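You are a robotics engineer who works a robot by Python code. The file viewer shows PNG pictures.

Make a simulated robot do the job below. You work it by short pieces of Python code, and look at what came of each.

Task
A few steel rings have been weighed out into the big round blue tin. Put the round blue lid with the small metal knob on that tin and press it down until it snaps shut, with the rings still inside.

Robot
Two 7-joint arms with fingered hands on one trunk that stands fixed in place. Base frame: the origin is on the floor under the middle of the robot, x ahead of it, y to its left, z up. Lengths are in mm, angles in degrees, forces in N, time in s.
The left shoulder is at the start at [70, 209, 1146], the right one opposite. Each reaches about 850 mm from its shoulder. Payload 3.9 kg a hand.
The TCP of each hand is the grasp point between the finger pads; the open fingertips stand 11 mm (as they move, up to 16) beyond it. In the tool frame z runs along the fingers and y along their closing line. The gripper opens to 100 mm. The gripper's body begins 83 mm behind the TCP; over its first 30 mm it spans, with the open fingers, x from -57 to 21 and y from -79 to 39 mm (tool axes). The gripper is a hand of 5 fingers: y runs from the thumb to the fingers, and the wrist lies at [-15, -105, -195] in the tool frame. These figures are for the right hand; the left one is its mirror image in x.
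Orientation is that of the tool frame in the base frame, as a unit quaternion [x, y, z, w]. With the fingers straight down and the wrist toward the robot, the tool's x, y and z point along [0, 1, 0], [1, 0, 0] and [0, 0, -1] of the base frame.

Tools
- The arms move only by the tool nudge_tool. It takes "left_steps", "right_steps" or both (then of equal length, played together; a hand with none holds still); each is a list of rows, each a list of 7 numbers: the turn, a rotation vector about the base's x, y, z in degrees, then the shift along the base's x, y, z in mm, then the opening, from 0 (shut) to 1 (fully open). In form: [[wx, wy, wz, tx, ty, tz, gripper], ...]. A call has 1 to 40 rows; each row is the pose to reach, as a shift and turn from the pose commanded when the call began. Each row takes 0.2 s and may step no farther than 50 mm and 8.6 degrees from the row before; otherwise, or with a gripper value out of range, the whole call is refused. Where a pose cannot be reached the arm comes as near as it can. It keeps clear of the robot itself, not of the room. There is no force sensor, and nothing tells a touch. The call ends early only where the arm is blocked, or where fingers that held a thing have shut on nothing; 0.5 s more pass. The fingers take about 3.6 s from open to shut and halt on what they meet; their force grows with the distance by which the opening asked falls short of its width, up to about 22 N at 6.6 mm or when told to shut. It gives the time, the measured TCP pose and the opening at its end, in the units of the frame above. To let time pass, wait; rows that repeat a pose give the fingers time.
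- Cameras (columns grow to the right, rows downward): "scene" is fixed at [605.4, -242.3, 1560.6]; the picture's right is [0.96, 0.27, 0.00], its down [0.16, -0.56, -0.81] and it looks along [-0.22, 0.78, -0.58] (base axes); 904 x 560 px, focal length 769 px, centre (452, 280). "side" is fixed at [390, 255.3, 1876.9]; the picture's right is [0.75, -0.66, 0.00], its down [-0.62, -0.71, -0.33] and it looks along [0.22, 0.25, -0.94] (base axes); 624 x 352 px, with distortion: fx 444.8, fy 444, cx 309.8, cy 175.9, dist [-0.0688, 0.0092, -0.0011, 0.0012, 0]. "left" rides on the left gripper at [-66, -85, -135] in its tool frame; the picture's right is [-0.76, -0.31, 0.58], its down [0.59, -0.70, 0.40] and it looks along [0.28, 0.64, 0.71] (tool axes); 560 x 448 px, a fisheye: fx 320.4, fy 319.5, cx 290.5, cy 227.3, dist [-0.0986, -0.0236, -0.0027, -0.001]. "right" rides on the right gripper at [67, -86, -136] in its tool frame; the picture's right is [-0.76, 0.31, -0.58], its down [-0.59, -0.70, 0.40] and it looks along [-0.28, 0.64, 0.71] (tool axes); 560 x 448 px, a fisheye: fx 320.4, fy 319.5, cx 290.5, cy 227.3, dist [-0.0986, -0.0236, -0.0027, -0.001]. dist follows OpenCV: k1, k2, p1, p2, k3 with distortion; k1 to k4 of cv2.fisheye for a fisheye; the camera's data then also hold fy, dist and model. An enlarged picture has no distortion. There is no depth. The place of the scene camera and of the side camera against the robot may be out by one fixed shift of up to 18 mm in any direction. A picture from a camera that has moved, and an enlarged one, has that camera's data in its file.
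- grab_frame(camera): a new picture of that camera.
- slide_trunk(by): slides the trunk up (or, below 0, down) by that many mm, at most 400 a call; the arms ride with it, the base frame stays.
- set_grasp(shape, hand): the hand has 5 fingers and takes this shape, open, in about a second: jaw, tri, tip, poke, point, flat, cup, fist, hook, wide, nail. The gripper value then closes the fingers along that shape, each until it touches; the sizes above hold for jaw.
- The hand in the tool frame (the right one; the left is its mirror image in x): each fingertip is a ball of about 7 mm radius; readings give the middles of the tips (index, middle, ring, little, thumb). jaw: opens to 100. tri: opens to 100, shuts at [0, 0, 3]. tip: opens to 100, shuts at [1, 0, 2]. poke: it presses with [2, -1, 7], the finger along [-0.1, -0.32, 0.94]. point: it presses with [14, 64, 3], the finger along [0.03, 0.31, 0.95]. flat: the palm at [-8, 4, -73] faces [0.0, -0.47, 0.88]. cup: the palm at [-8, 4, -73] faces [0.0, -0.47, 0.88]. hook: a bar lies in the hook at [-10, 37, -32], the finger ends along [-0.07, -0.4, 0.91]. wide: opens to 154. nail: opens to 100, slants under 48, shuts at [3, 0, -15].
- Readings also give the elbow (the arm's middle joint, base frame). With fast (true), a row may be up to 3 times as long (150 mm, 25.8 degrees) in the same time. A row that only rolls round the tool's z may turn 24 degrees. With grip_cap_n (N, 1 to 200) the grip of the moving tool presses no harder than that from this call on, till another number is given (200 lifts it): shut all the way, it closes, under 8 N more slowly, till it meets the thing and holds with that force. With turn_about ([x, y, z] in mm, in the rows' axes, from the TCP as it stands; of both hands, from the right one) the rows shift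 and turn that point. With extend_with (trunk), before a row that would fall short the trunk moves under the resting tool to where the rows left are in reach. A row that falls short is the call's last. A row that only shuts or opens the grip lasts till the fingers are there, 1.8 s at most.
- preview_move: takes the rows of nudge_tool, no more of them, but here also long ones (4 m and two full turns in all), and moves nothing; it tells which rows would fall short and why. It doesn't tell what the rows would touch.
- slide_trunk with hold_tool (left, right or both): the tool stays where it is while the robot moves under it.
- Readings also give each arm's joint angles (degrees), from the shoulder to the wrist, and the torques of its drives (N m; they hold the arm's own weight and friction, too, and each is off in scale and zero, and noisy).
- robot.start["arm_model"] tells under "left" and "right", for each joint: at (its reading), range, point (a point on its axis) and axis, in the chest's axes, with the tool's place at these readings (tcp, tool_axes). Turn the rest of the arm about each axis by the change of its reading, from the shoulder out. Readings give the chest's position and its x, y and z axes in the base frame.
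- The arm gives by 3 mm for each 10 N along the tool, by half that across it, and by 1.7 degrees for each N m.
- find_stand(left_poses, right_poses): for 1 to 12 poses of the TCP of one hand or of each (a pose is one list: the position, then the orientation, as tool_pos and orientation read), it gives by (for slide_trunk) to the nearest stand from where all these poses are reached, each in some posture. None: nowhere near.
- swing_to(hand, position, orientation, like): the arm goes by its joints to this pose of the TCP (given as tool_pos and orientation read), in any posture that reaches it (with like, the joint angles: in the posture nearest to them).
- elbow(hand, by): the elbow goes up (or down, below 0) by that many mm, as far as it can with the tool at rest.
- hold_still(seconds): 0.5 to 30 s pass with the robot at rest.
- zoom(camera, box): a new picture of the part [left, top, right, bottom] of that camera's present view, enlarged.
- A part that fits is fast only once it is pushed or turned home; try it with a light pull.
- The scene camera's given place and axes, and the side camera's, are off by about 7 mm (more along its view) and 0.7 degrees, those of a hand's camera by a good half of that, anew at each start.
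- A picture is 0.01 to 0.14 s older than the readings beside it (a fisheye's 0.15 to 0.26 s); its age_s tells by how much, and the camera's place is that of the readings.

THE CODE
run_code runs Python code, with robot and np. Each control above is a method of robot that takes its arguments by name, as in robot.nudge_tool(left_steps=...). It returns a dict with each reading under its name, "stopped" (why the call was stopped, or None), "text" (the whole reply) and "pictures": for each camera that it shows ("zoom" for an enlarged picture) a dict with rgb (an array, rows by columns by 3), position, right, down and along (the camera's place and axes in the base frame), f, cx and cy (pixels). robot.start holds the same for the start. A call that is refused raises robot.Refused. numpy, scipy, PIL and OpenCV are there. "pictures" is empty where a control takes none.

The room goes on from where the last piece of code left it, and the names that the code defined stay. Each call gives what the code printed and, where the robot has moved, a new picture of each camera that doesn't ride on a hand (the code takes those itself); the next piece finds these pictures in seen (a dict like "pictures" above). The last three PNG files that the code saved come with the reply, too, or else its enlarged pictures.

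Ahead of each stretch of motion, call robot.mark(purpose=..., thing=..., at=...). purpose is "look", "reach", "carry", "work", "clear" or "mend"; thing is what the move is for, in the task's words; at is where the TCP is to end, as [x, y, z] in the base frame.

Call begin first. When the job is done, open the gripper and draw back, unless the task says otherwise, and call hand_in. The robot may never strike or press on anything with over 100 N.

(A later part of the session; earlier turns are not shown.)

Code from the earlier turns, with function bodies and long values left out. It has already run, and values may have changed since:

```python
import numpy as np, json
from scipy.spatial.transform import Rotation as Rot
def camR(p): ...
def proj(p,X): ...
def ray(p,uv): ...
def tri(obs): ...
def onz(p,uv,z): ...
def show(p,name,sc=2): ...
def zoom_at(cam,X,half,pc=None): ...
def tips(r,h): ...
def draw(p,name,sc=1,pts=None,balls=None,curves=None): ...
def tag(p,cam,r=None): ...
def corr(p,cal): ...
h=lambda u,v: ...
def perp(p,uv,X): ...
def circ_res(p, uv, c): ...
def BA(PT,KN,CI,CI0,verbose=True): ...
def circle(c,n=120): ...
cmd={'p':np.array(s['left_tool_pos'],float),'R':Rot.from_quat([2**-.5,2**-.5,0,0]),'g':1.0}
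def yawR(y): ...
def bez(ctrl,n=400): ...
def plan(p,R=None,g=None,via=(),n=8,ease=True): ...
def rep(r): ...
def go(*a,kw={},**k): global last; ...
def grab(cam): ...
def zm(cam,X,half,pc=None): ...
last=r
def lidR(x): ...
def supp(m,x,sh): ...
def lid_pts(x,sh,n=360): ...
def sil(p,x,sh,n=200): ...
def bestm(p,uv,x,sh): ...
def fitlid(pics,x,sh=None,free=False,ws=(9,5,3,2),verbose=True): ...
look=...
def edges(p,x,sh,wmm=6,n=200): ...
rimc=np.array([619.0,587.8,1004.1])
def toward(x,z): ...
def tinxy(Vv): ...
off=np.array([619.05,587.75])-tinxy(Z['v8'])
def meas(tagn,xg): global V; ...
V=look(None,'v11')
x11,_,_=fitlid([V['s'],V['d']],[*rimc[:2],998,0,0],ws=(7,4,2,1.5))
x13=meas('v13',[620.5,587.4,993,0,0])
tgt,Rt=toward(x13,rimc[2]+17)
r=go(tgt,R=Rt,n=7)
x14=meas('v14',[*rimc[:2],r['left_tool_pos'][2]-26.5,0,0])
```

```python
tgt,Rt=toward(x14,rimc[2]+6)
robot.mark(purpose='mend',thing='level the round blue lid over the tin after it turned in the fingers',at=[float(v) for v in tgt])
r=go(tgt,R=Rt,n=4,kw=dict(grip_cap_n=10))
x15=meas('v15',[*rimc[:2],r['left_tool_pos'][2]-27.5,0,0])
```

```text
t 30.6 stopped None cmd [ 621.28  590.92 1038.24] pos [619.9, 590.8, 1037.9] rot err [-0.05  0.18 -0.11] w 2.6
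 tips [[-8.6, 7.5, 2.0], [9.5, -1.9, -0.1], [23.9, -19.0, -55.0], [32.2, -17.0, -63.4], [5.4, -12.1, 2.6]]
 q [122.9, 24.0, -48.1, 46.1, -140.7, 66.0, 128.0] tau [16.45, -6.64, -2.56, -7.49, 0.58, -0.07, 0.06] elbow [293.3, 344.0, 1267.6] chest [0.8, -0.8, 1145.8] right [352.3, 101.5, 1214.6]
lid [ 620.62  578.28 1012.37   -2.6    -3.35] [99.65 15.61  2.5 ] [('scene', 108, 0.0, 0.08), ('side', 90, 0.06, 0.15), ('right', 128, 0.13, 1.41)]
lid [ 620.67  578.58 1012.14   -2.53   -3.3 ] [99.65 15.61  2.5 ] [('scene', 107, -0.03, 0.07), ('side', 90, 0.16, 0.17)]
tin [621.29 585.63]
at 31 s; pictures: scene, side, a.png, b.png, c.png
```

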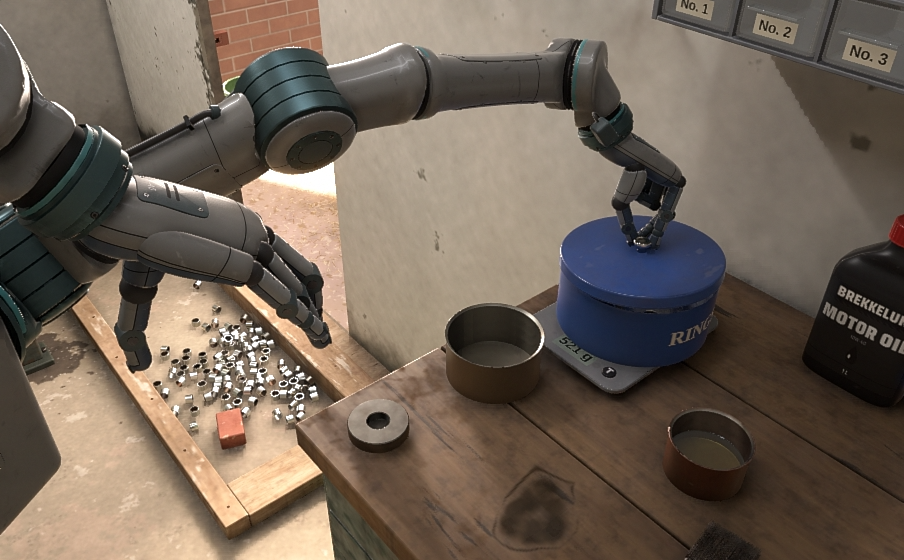

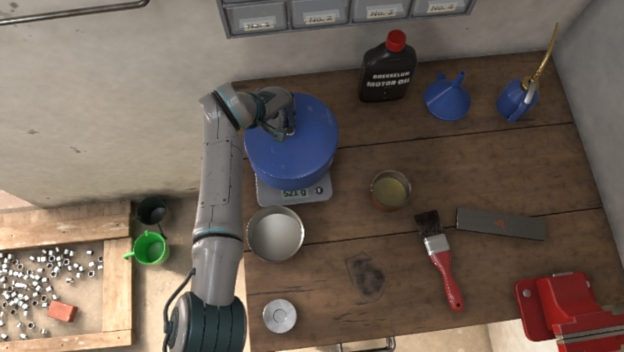

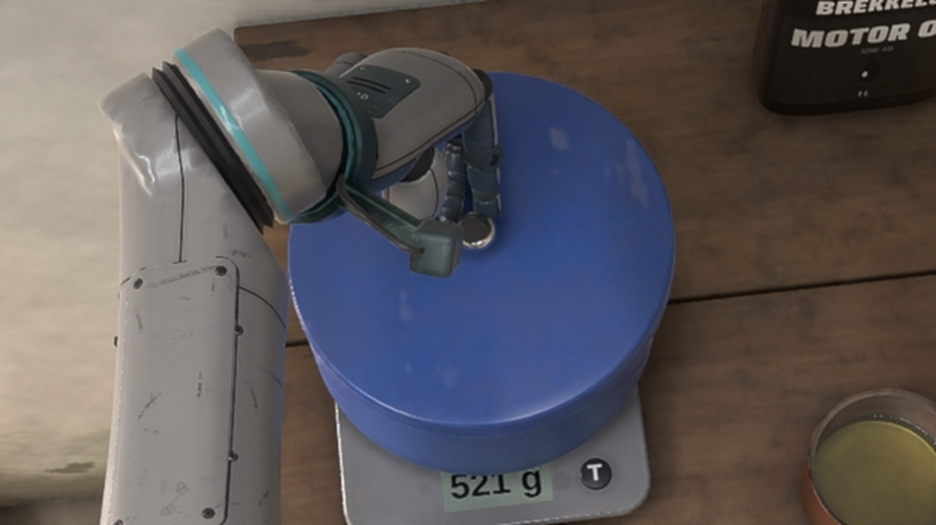

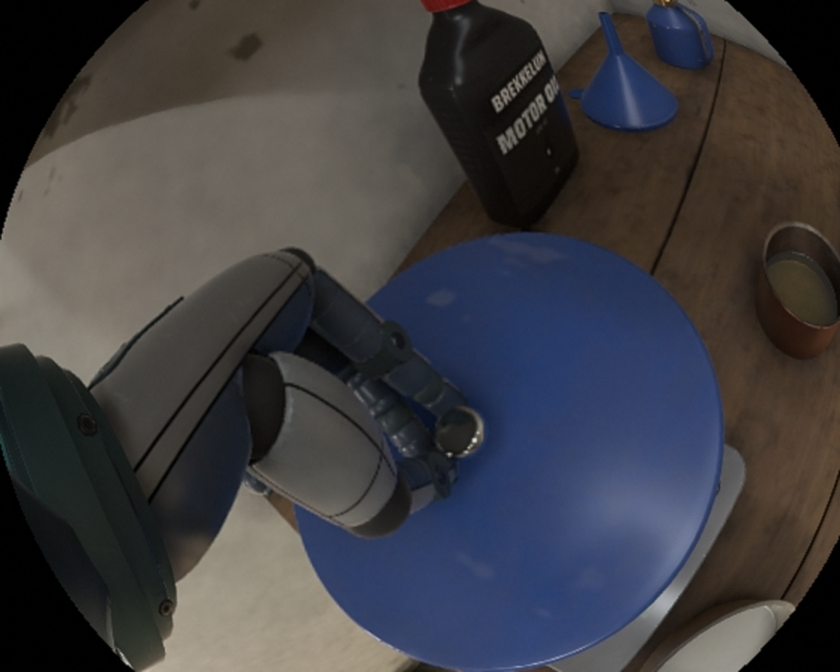

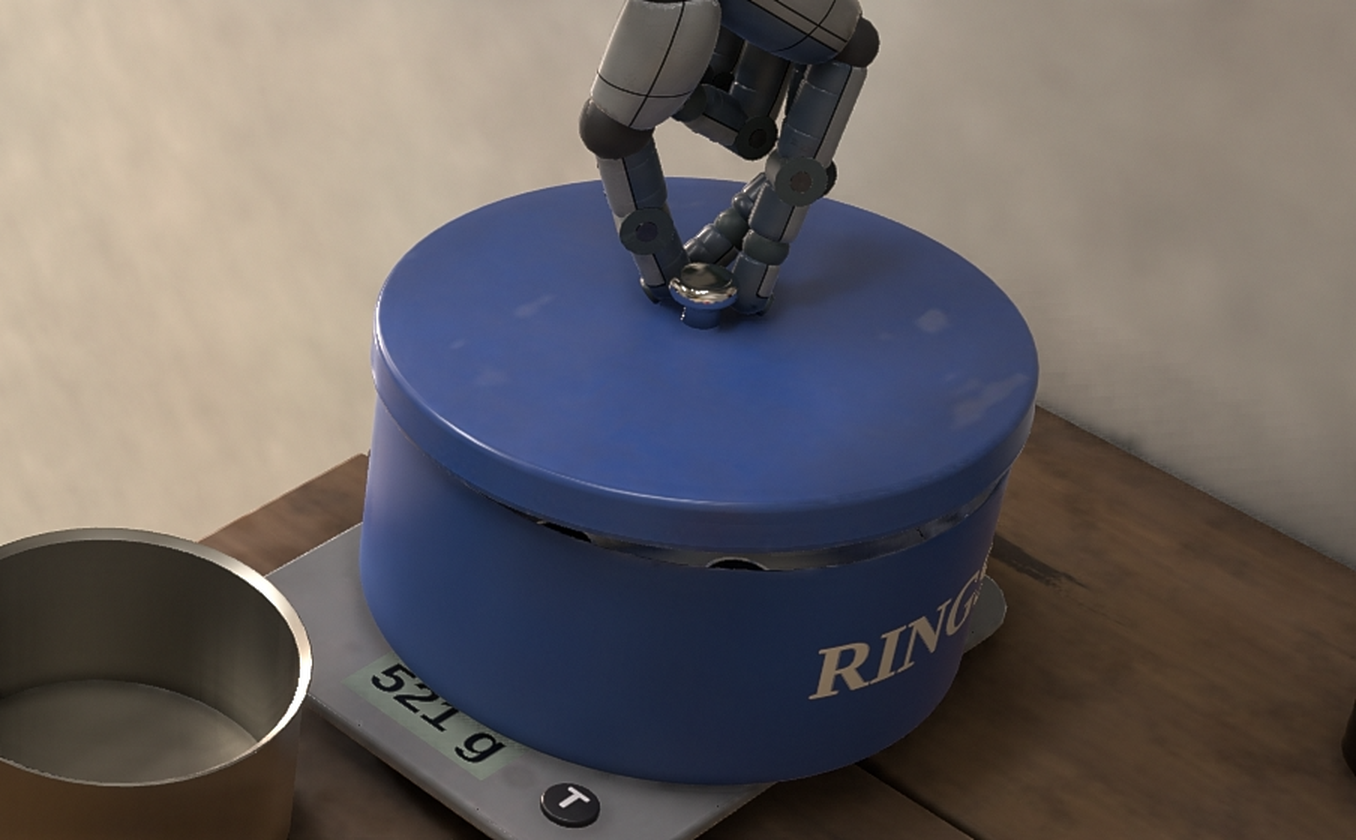

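```python
x15=meas('v15b',x15)
kn=x15[:3]+lidR(x15).apply([0,0,30])
show(zm('left',kn,50),'b.png',1.5); show(zm('scene',kn,35),'a.png',1)
print(cmd['R'].as_matrix(),(cmd['R']*yawR(25).inv()).as_rotvec(degrees=True))
print('knob in tool',Rot.from_quat(last['left_orientation']).inv().apply(kn-last['left_tool_pos']))
```

```text
lid [ 620.59  578.22 1012.43   -2.61   -3.38] [99.65 15.61  2.5 ] [('scene', 108, 0.01, 0.08), ('side', 90, 0.06, 0.17), ('right', 128, 0.08, 1.35)]
lid [ 620.66  578.56 1012.15   -2.51   -3.32] [99.65 15.61  2.5 ] [('scene', 107, -0.03, 0.06), ('side', 92, 0.16, 0.17)]
tin [621.28 585.6 ]
[[-0.42  0.91  0.03]
 [ 0.88  0.42 -0.21]
 [-0.2  -0.06 -0.98]] [-12.18  -1.65  -0.02]
knob in tool [-10.12  -5.68  -1.79]
at 31 s; pictures: c.png, b.png, a.png
```

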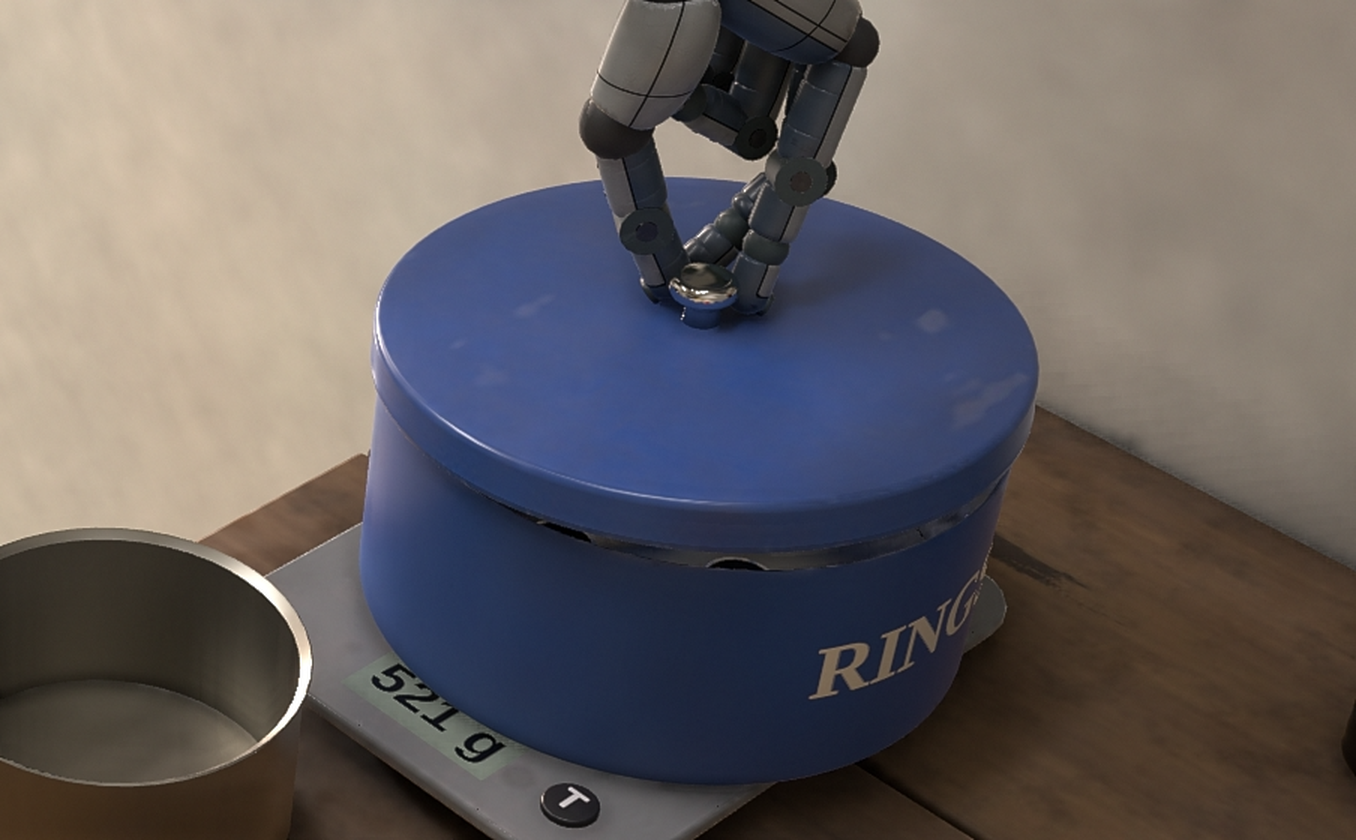

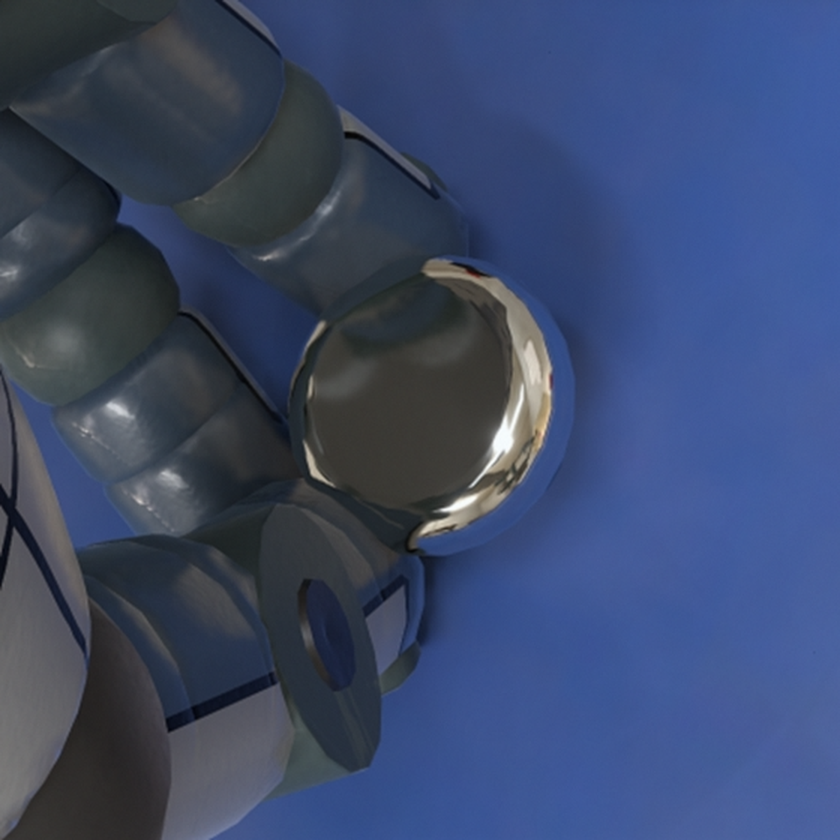

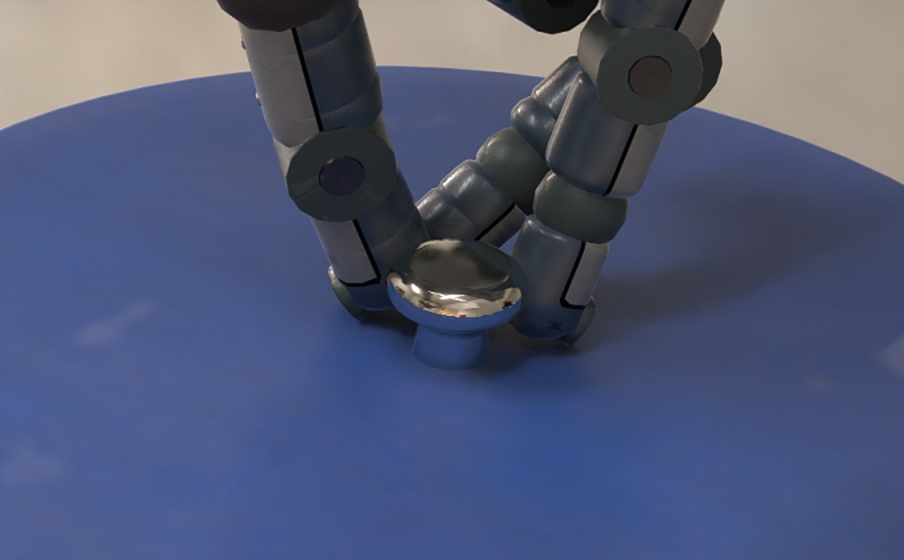

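```python
robot.mark(purpose='mend',thing='rest the round blue lid on the rim and grip its knob anew',at=[620.7,578.6,1034.5])
def rows_abs(lst):
    out=[]
    for p,R,g in lst: out.append([float(v) for v in [*(R*cmd['R'].inv()).as_rotvec(degrees=True),*(np.array(p)-cmd['p']),g]])
    return out
def run(lst,**kw):
    global last
    r=robot.nudge_tool(left_steps=rows_abs(lst),**kw); cmd.update(p=np.array(lst[-1][0],float),R=lst[-1][1],g=lst[-1][2]); last=r; rep(r)
    if r['stopped']: print(r['text'])
    return r
def sl(R0,R1,u): return Rot.from_rotvec((R1*R0.inv()).as_rotvec()*u)*R0
p0=cmd['p'].copy();R0=cmd['R'];R1=yawR(25)
lst=[(p0+[0,0,-2.5],R0,0.0),(p0+[0,0,-5.5],R0,0.04),(p0+[0,-0.3,-6.5],R0,0.10),(p0+[0,-0.6,-6],sl(R0,R1,.05),0.16),(p0+[0,-1,-5.5],sl(R0,R1,.12),0.22),(p0+[0,-1.5,-5],sl(R0,R1,.22),0.28)]
p1=np.array([621.2,579,1035.0]); pa=lst[-1][0]
for u,v,g in [(.1,.36,.34),(.28,.52,.36),(.52,.7,.36),(.76,.85,.36),(.93,.96,.36),(1,1,.36)]: lst.append((pa+(p1-pa)*u,sl(R0,R1,v),g))
r=run(lst)
x16=meas('v16',[620.7,578.6,1005,0,0])
```

```text
t 33.5 stopped None cmd [ 621.2  579.  1035. ] pos [620.6, 577.9, 1033.5] rot err [0.03 0.25 0.07] w 34.9
 tips [[-8.9, 25.1, 3.9], [9.4, 25.4, 3.8], [23.6, -16.0, -41.4], [33.4, -15.7, -48.9], [-0.6, -25.7, 2.8]]
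 q [126.3, 12.9, -50.2, 61.0, -136.5, 50.8, 126.9] tau [16.42, -5.44, -4.16, -7.41, 0.25, -0.25, 0.1] elbow [304.8, 297.0, 1293.5] chest [0.6, -1.1, 1145.8] right [352.1, 101.3, 1214.6]
lid [ 620.38  579.45 1000.44    4.97   -1.36] [99.65 15.61  2.5 ] [('scene', 90, -0.22, 0.29), ('side', 78, -0.03, 0.06), ('right', 94, 0.39, 0.43)]
lid [620.87 580.14 999.15   5.54  -0.6 ] [99.65 15.61  2.5 ] [('scene', 90, -0.03, 0.1), ('side', 78, -0.0, 0.04)]
tin [621.29 585.69]
at 33 s; pictures: scene, side, a.png, b.png, c.png
```

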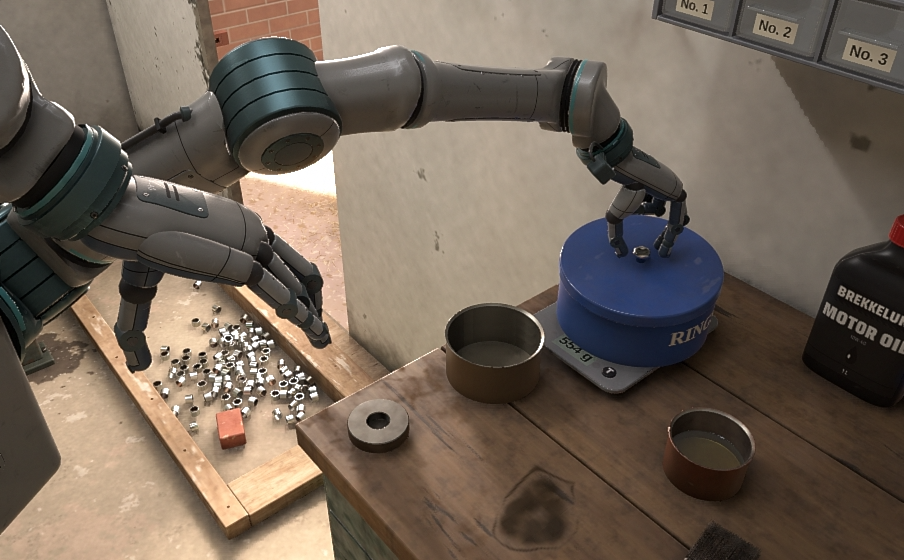

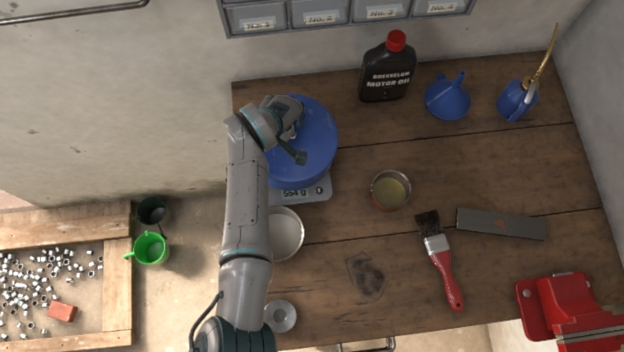

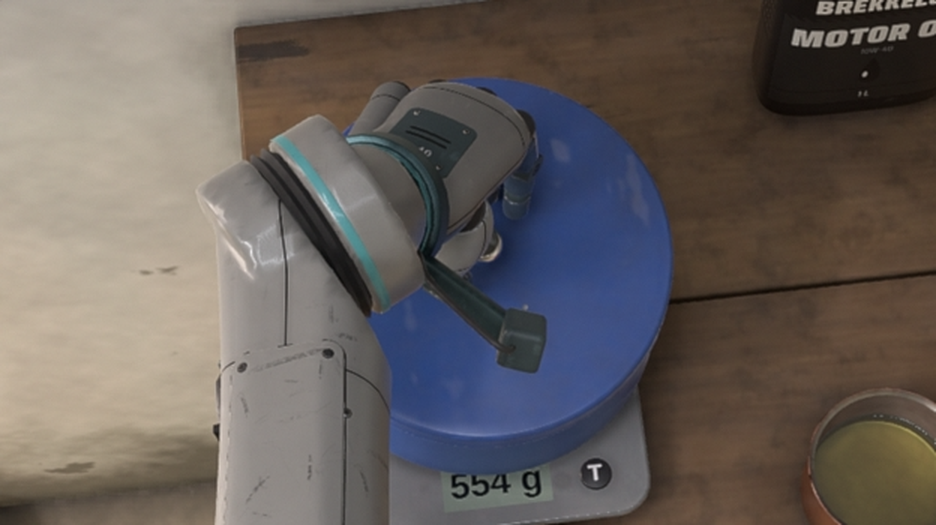

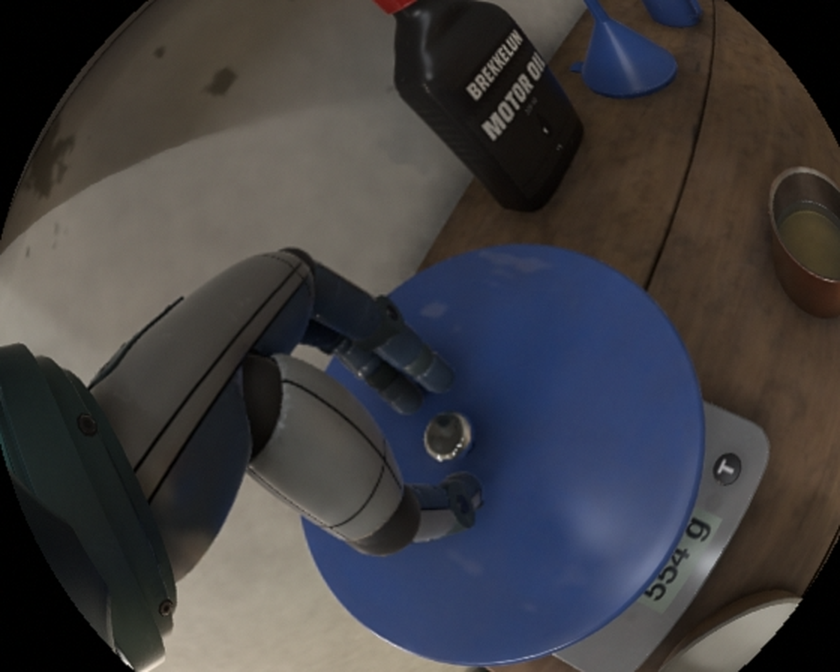

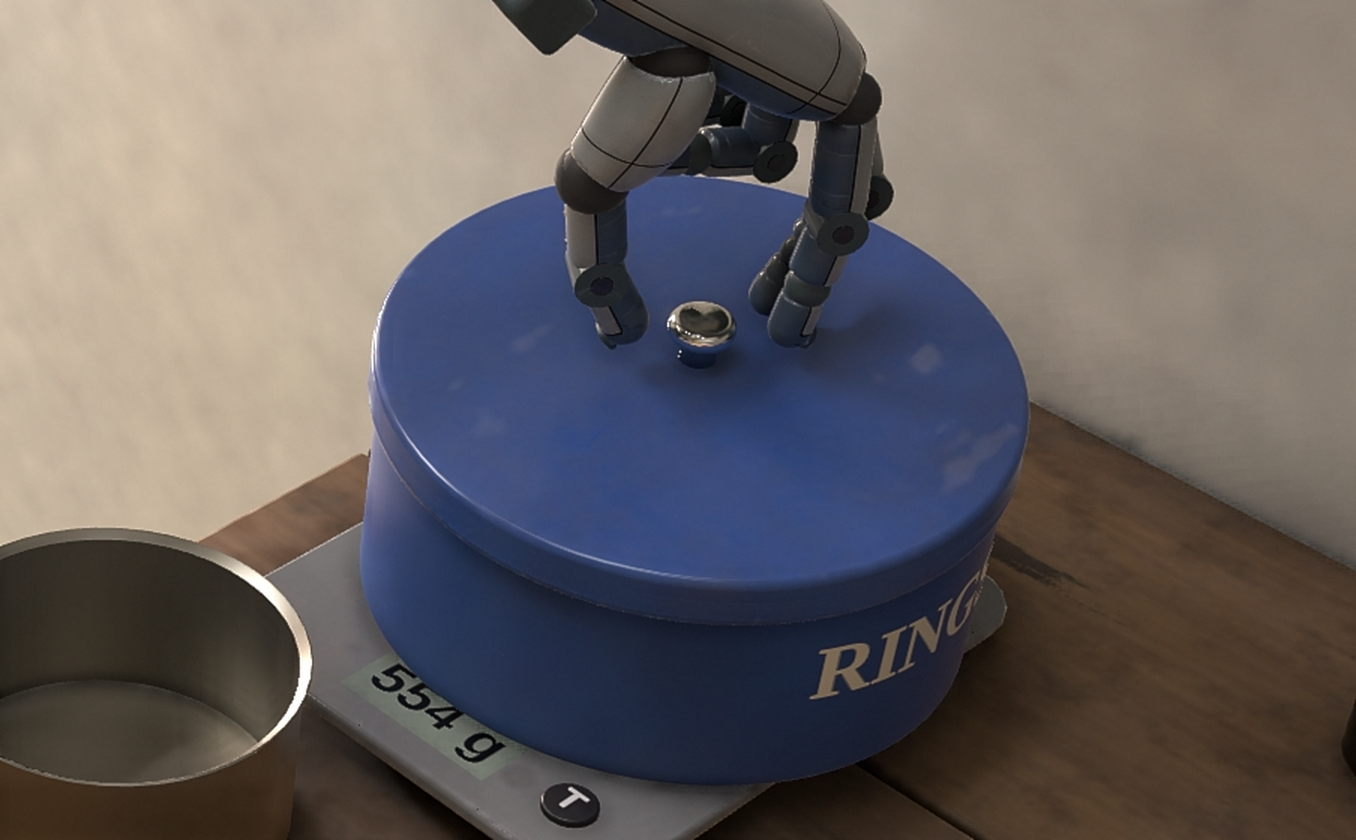

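```python
robot.mark(purpose='mend',thing='grip the knob of the round blue lid anew',at=[621,577.5,1028])
p0=cmd['p'].copy(); p1=np.array([621.6,578.2,1029.3]); R=cmd['R']
r=run([(p0+(p1-p0)*.35,R,.31),(p0+(p1-p0)*.8,R,.26),(p1,R,.21),(p1,R,.11)],grip_cap_n=10)
x17=meas('v17',x16)
kn=x17[:3]+lidR(x17).apply([0,0,30]); show(zm('left',kn,50),'b.png',1.5)
print('knob in tool',Rot.from_quat(last['left_orientation']).inv().apply(kn-last['left_tool_pos']))
```

```text
t 35.2 stopped None cmd [ 621.6  578.2 1029.3] pos [621.2, 577.8, 1029.0] rot err [0.03 0.25 0.07] w 16.6
 tips [[-7.3, 13.9, 4.3], [9.2, 13.3, 3.1], [22.8, -18.7, -50.6], [32.9, -17.5, -60.0], [0.4, -15.9, 1.8]]
 q [125.9, 12.9, -49.9, 61.3, -135.9, 50.2, 126.7] tau [16.55, -5.99, -3.85, -7.21, 0.34, -0.21, 0.1] elbow [303.9, 289.5, 1291.8] chest [0.5, -0.9, 1145.8] right [352.0, 101.5, 1214.6]
lid [621.   580.47 999.6    6.17  -1.46] [99.65 15.61  2.5 ] [('scene', 76, -0.38, 0.38), ('side', 89, -0.16, 0.18), ('right', 93, 0.13, 0.25)]
lid [621.45 581.24 999.03   5.43  -0.47] [99.65 15.61  2.5 ] [('scene', 83, -0.06, 0.1), ('side', 91, 0.01, 0.04)]
tin [621.38 585.62]
knob in tool [0.54 0.26 0.1 ]
at 35 s; pictures: scene, side, a.png, c.png, b.png
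```

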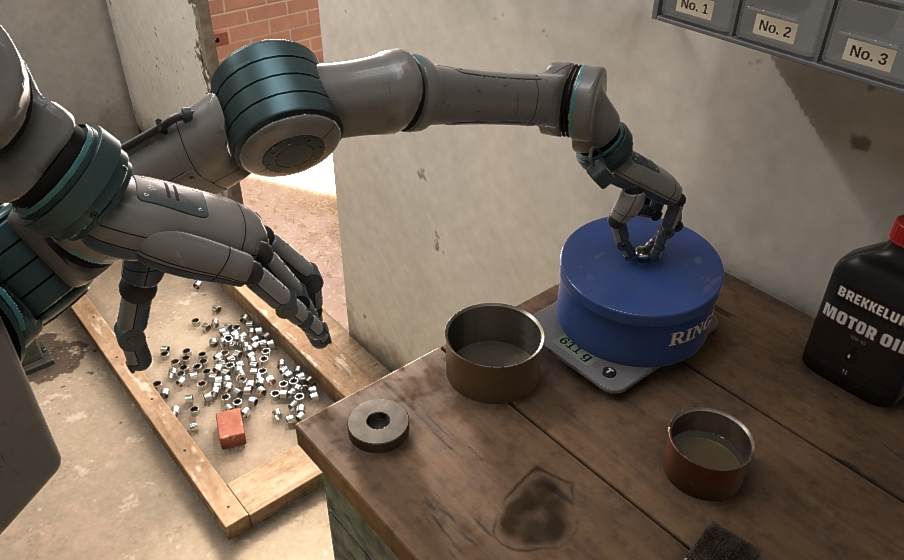

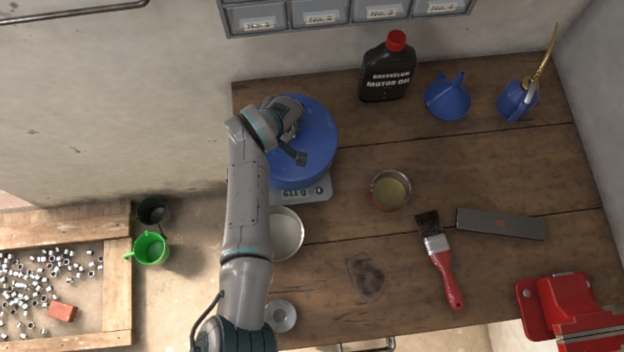

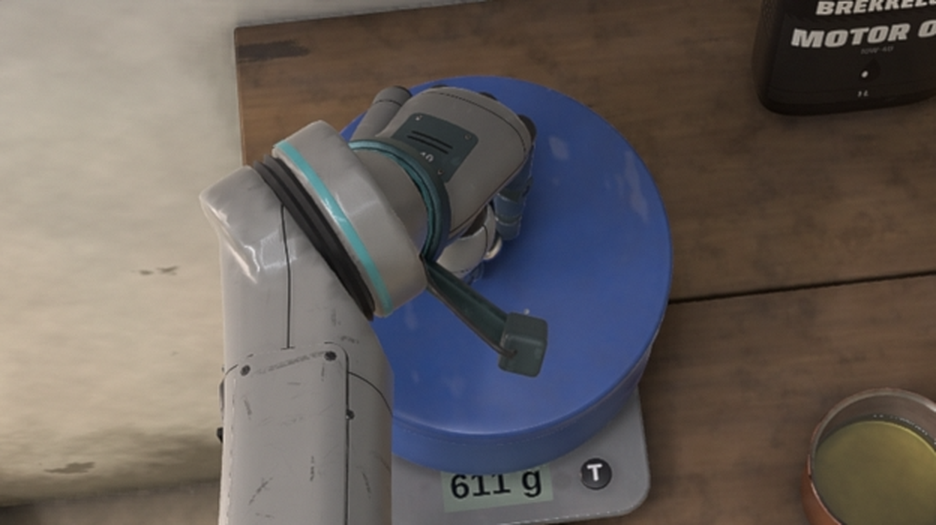

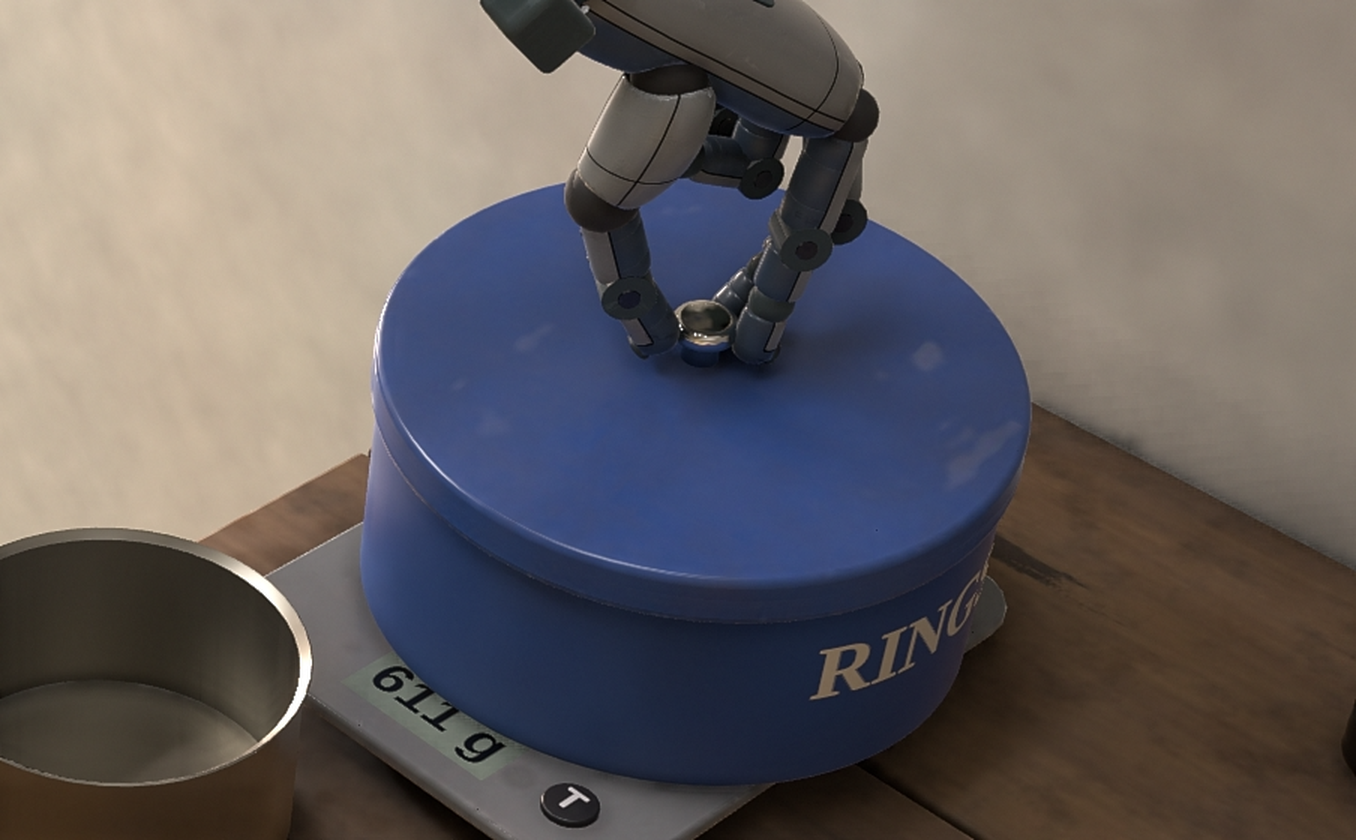

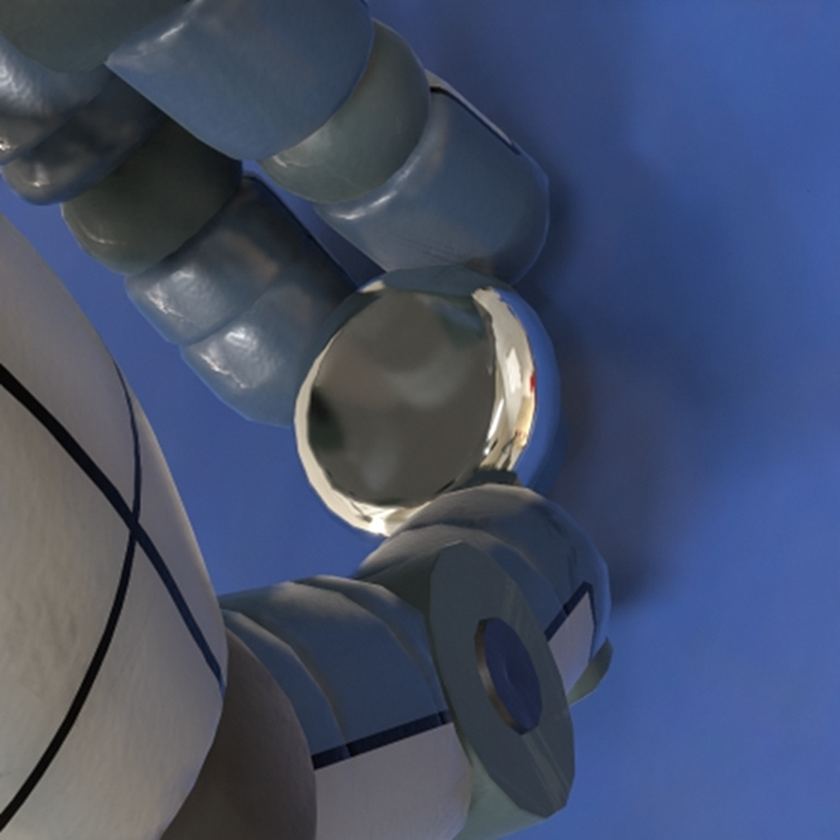

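```python
rimc[:2]=[621.35,585.62]
tgt,Rt=toward(x17,rimc[2]+7)
robot.mark(purpose='carry',thing='the round blue lid, centred and level onto the tin',at=[float(v) for v in tgt])
r=go(tgt,R=Rt,via=[cmd['p']+[0,2,8]],n=6)
x18=meas('v18',[*rimc[:2],1011,0,0])
```

```text
t 36.9 stopped None cmd [ 621.69  585.41 1041.52] pos [622.1, 584.3, 1040.6] rot err [ 0.11 -0.04 -0.15] w 11.8
 tips [[-9.0, 11.8, 2.7], [9.4, 11.0, 2.4], [23.5, -20.0, -53.9], [30.7, -16.9, -62.8], [-0.9, -15.1, 3.7]]
 q [124.2, 17.7, -50.9, 52.9, -138.9, 59.7, 127.7] tau [18.07, -6.66, -3.43, -7.5, 0.61, -0.44, 0.02] elbow [302.9, 320.3, 1281.8] chest [0.8, -0.7, 1145.8] right [351.8, 101.4, 1216.6]
lid [ 623.83  584.99 1010.7     3.12   -7.91] [99.65 15.61  2.5 ] [('scene', 95, -0.56, 0.67), ('side', 73, -0.03, 0.15), ('right', 98, 0.2, 0.28)]
lid [ 624.38  586.24 1009.62    2.49   -6.76] [99.65 15.61  2.5 ] [('scene', 97, -0.03, 0.07), ('side', 71, -0.0, 0.15)]
tin [623.85 586.38]
at 37 s; pictures: scene, side, a.png, b.png, c.png
```

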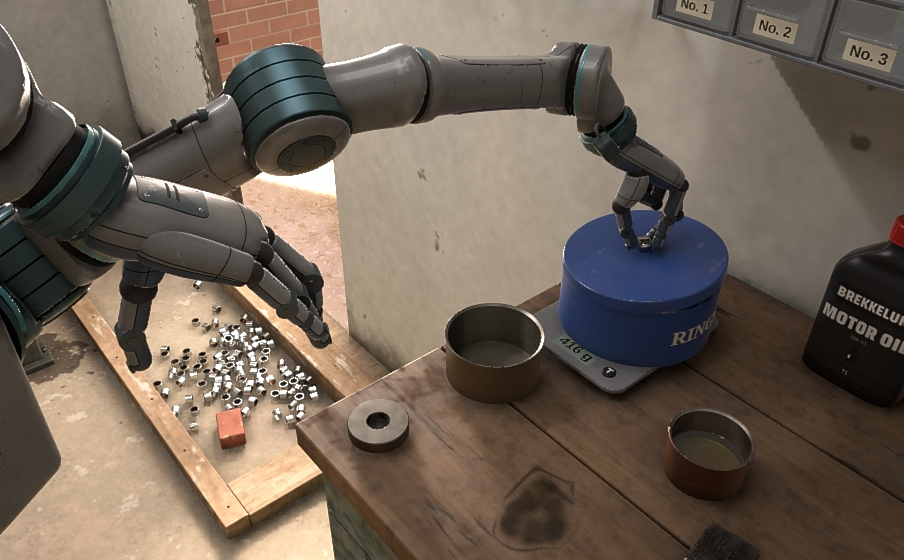

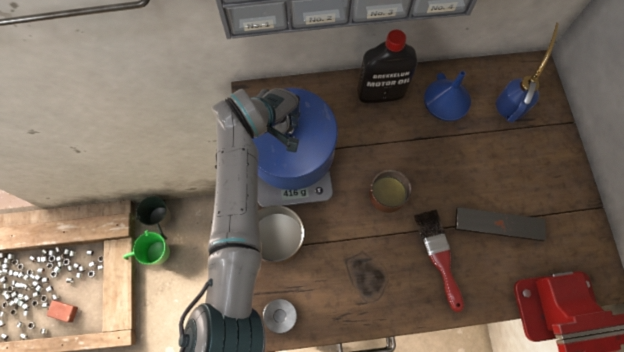

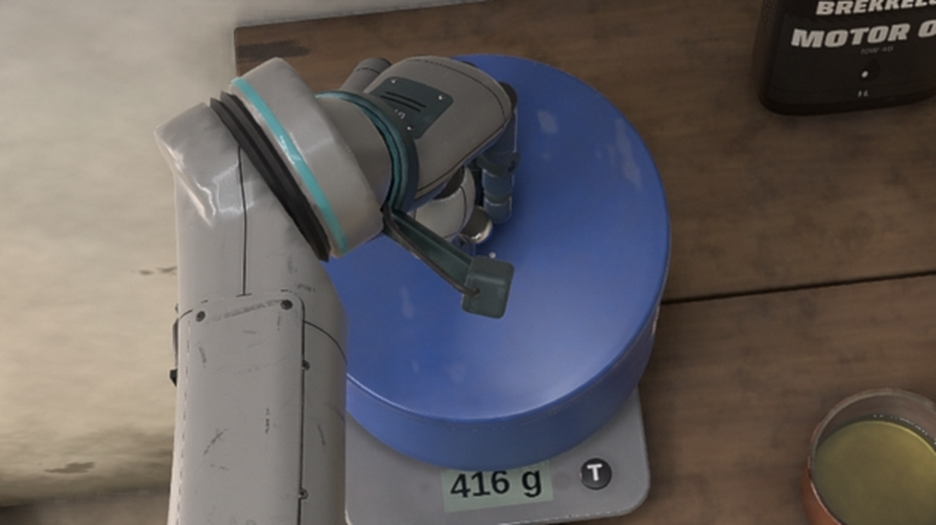

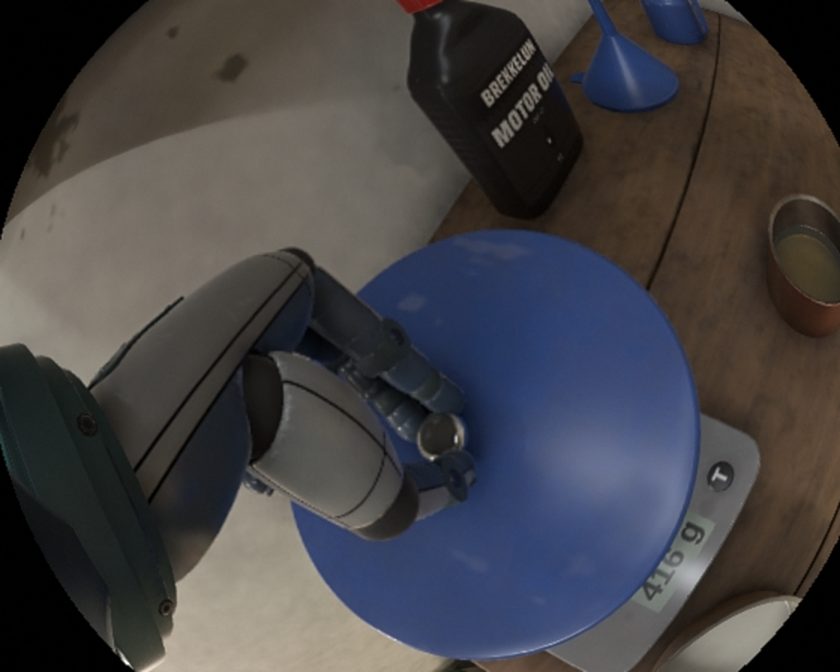

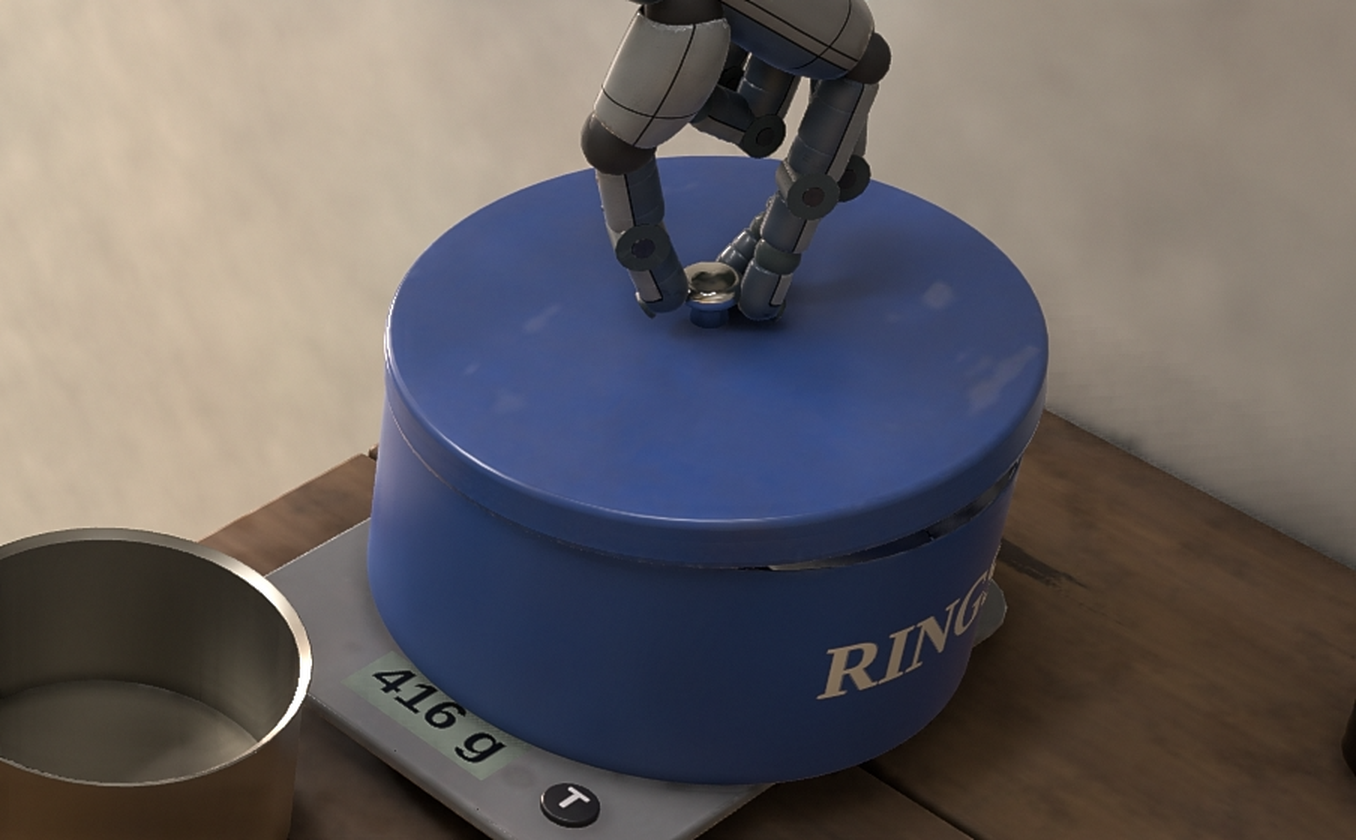

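```python
rimc[:2]=[623.85,586.38]
tgt=cmd['p']+[2.9,1.2,-15.5]
robot.mark(purpose='carry',thing='the round blue lid, centred and level onto the tin',at=[float(v) for v in tgt])
r=go(tgt,R=Rot.from_rotvec([0,3.0,0],degrees=True)*cmd['R'],n=7)
x19=meas('v19',[*rimc[:2],996,0,-1])
```

```text
t 38.8 stopped None cmd [ 624.59  586.61 1026.02] pos [624.3, 585.5, 1026.0] rot err [ 0.04 -0.14 -0.03] w 12.8
 tips [[-8.1, 12.4, 2.8], [9.6, 12.0, 3.6], [23.3, -19.5, -54.9], [31.9, -17.4, -62.0], [-0.5, -15.4, 3.0]]
 q [120.0, 18.5, -51.9, 48.0, -140.7, 62.9, 129.9] tau [17.05, -5.18, -3.76, -7.22, 0.38, -0.14, 0.11] elbow [311.6, 324.1, 1263.2] chest [0.7, -0.9, 1145.8] right [351.7, 101.2, 1216.6]
lid [624.47 585.5  995.66   0.84  -2.94] [99.65 15.61  2.5 ] [('scene', 85, -0.3, 0.3), ('side', 66, -0.06, 0.11), ('right', 95, 0.22, 0.4)]
lid [624.95 586.34 994.59   0.97  -2.18] [99.65 15.61  2.5 ] [('scene', 86, -0.03, 0.07), ('side', 64, -0.0, 0.05)]
tin [623.99 586.61]
at 39 s; pictures: scene, side, a.png, b.png, c.png
```

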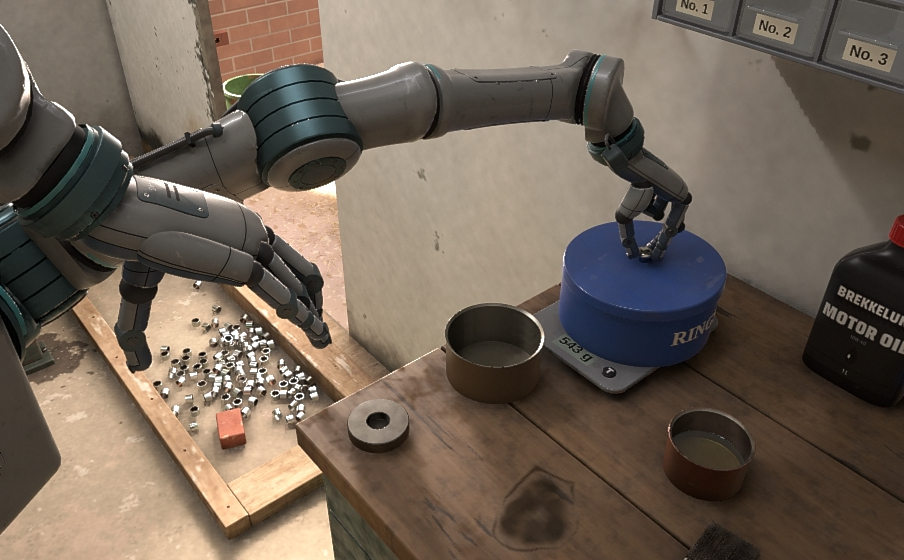

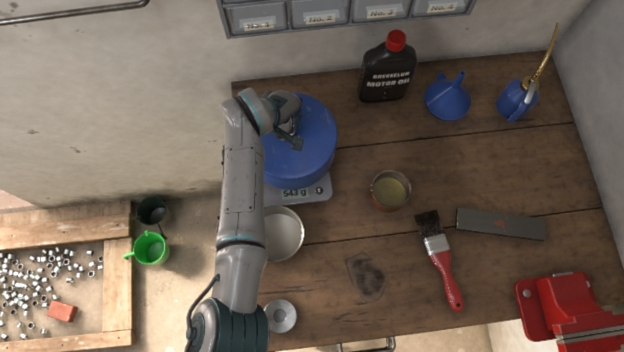

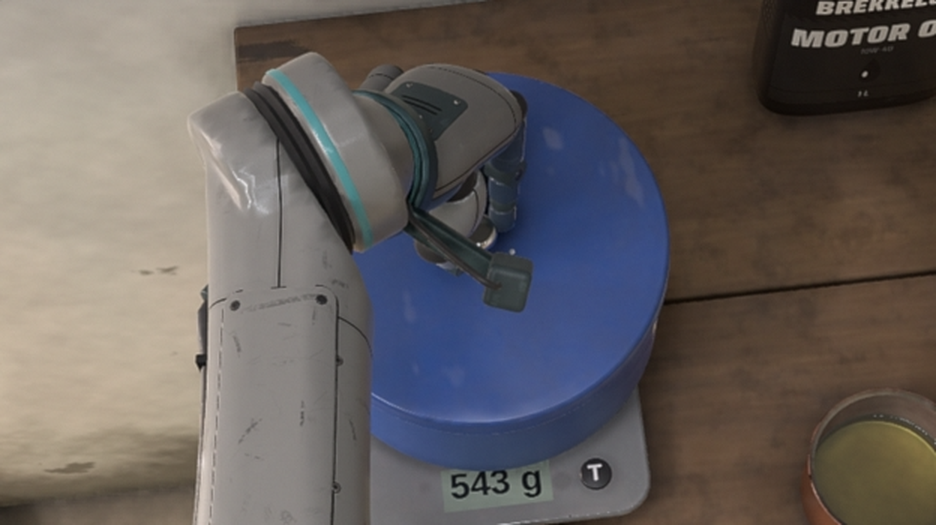

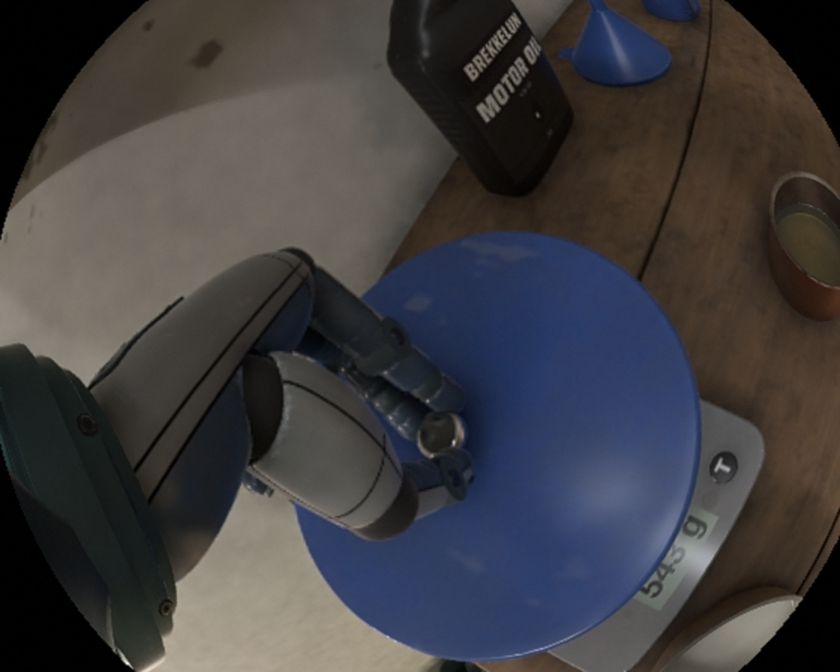

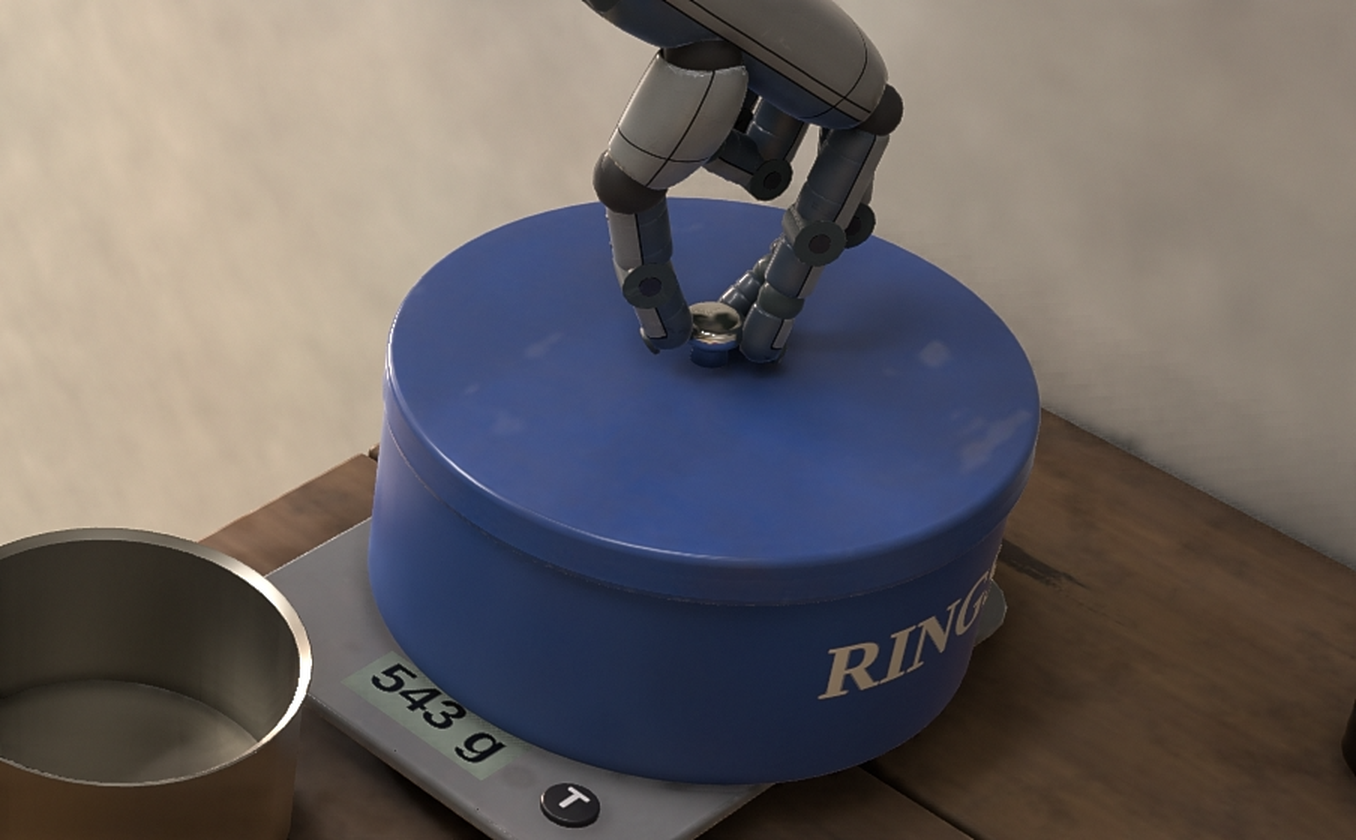

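```python
robot.mark(purpose='work',thing='press the round blue lid down on the tin until it snaps shut',at=[624.5,586.5,1017])
p0=cmd['p'].copy();R0=cmd['R'];R1=Rot.from_rotvec([-3,0.5,0],degrees=True)*yawR(25)
lst=[]
n=12
for i in range(1,n+1):
    u=(1-np.cos(np.pi*i/n))/2; z=p0[2]+(993.5-p0[2])*u; v=min(1,(p0[2]-z)/8)
    lst.append((np.array([p0[0]+0.3*v,p0[1]+0.8*v,z]),sl(R0,R1,v),cmd['g']))
lst+=[lst[-1]]*4
r=run(lst)
x20=meas('v20',[*rimc[:2],991,0,0])
```

```text
t 42.1 stopped None cmd [624.89 587.41 993.5 ] pos [624.6, 586.2, 1018.6] rot err [ 0.77 -0.59 -0.4 ] w 15.2
 tips [[-8.9, 12.0, 3.1], [9.7, 11.2, 2.2], [23.3, -19.5, -54.9], [31.9, -17.4, -62.0], [0.4, -16.3, 2.2]]
 q [122.2, 17.5, -48.5, 54.3, -137.0, 53.0, 127.5] tau [-2.54, -0.43, 2.78, 5.59, -1.22, 1.65, -0.07] elbow [306.4, 316.3, 1267.9] chest [-4.5, -3.6, 1144.9] right [347.8, 97.7, 1218.2]
lid [623.61 585.82 991.58  -0.06  -0.5 ] [99.65 15.61  2.5 ] [('scene', 82, -0.3, 0.31), ('side', 72, -0.01, 0.01), ('right', 93, 0.13, 0.32)]
lid [624.07 586.38 990.83  -0.03   0.21] [99.65 15.61  2.5 ] [('scene', 84, -0.04, 0.06), ('side', 73, 0.01, 0.02)]
tin [624.09 586.39]
at 42 s; pictures: scene, side, a.png, b.png, c.png
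```

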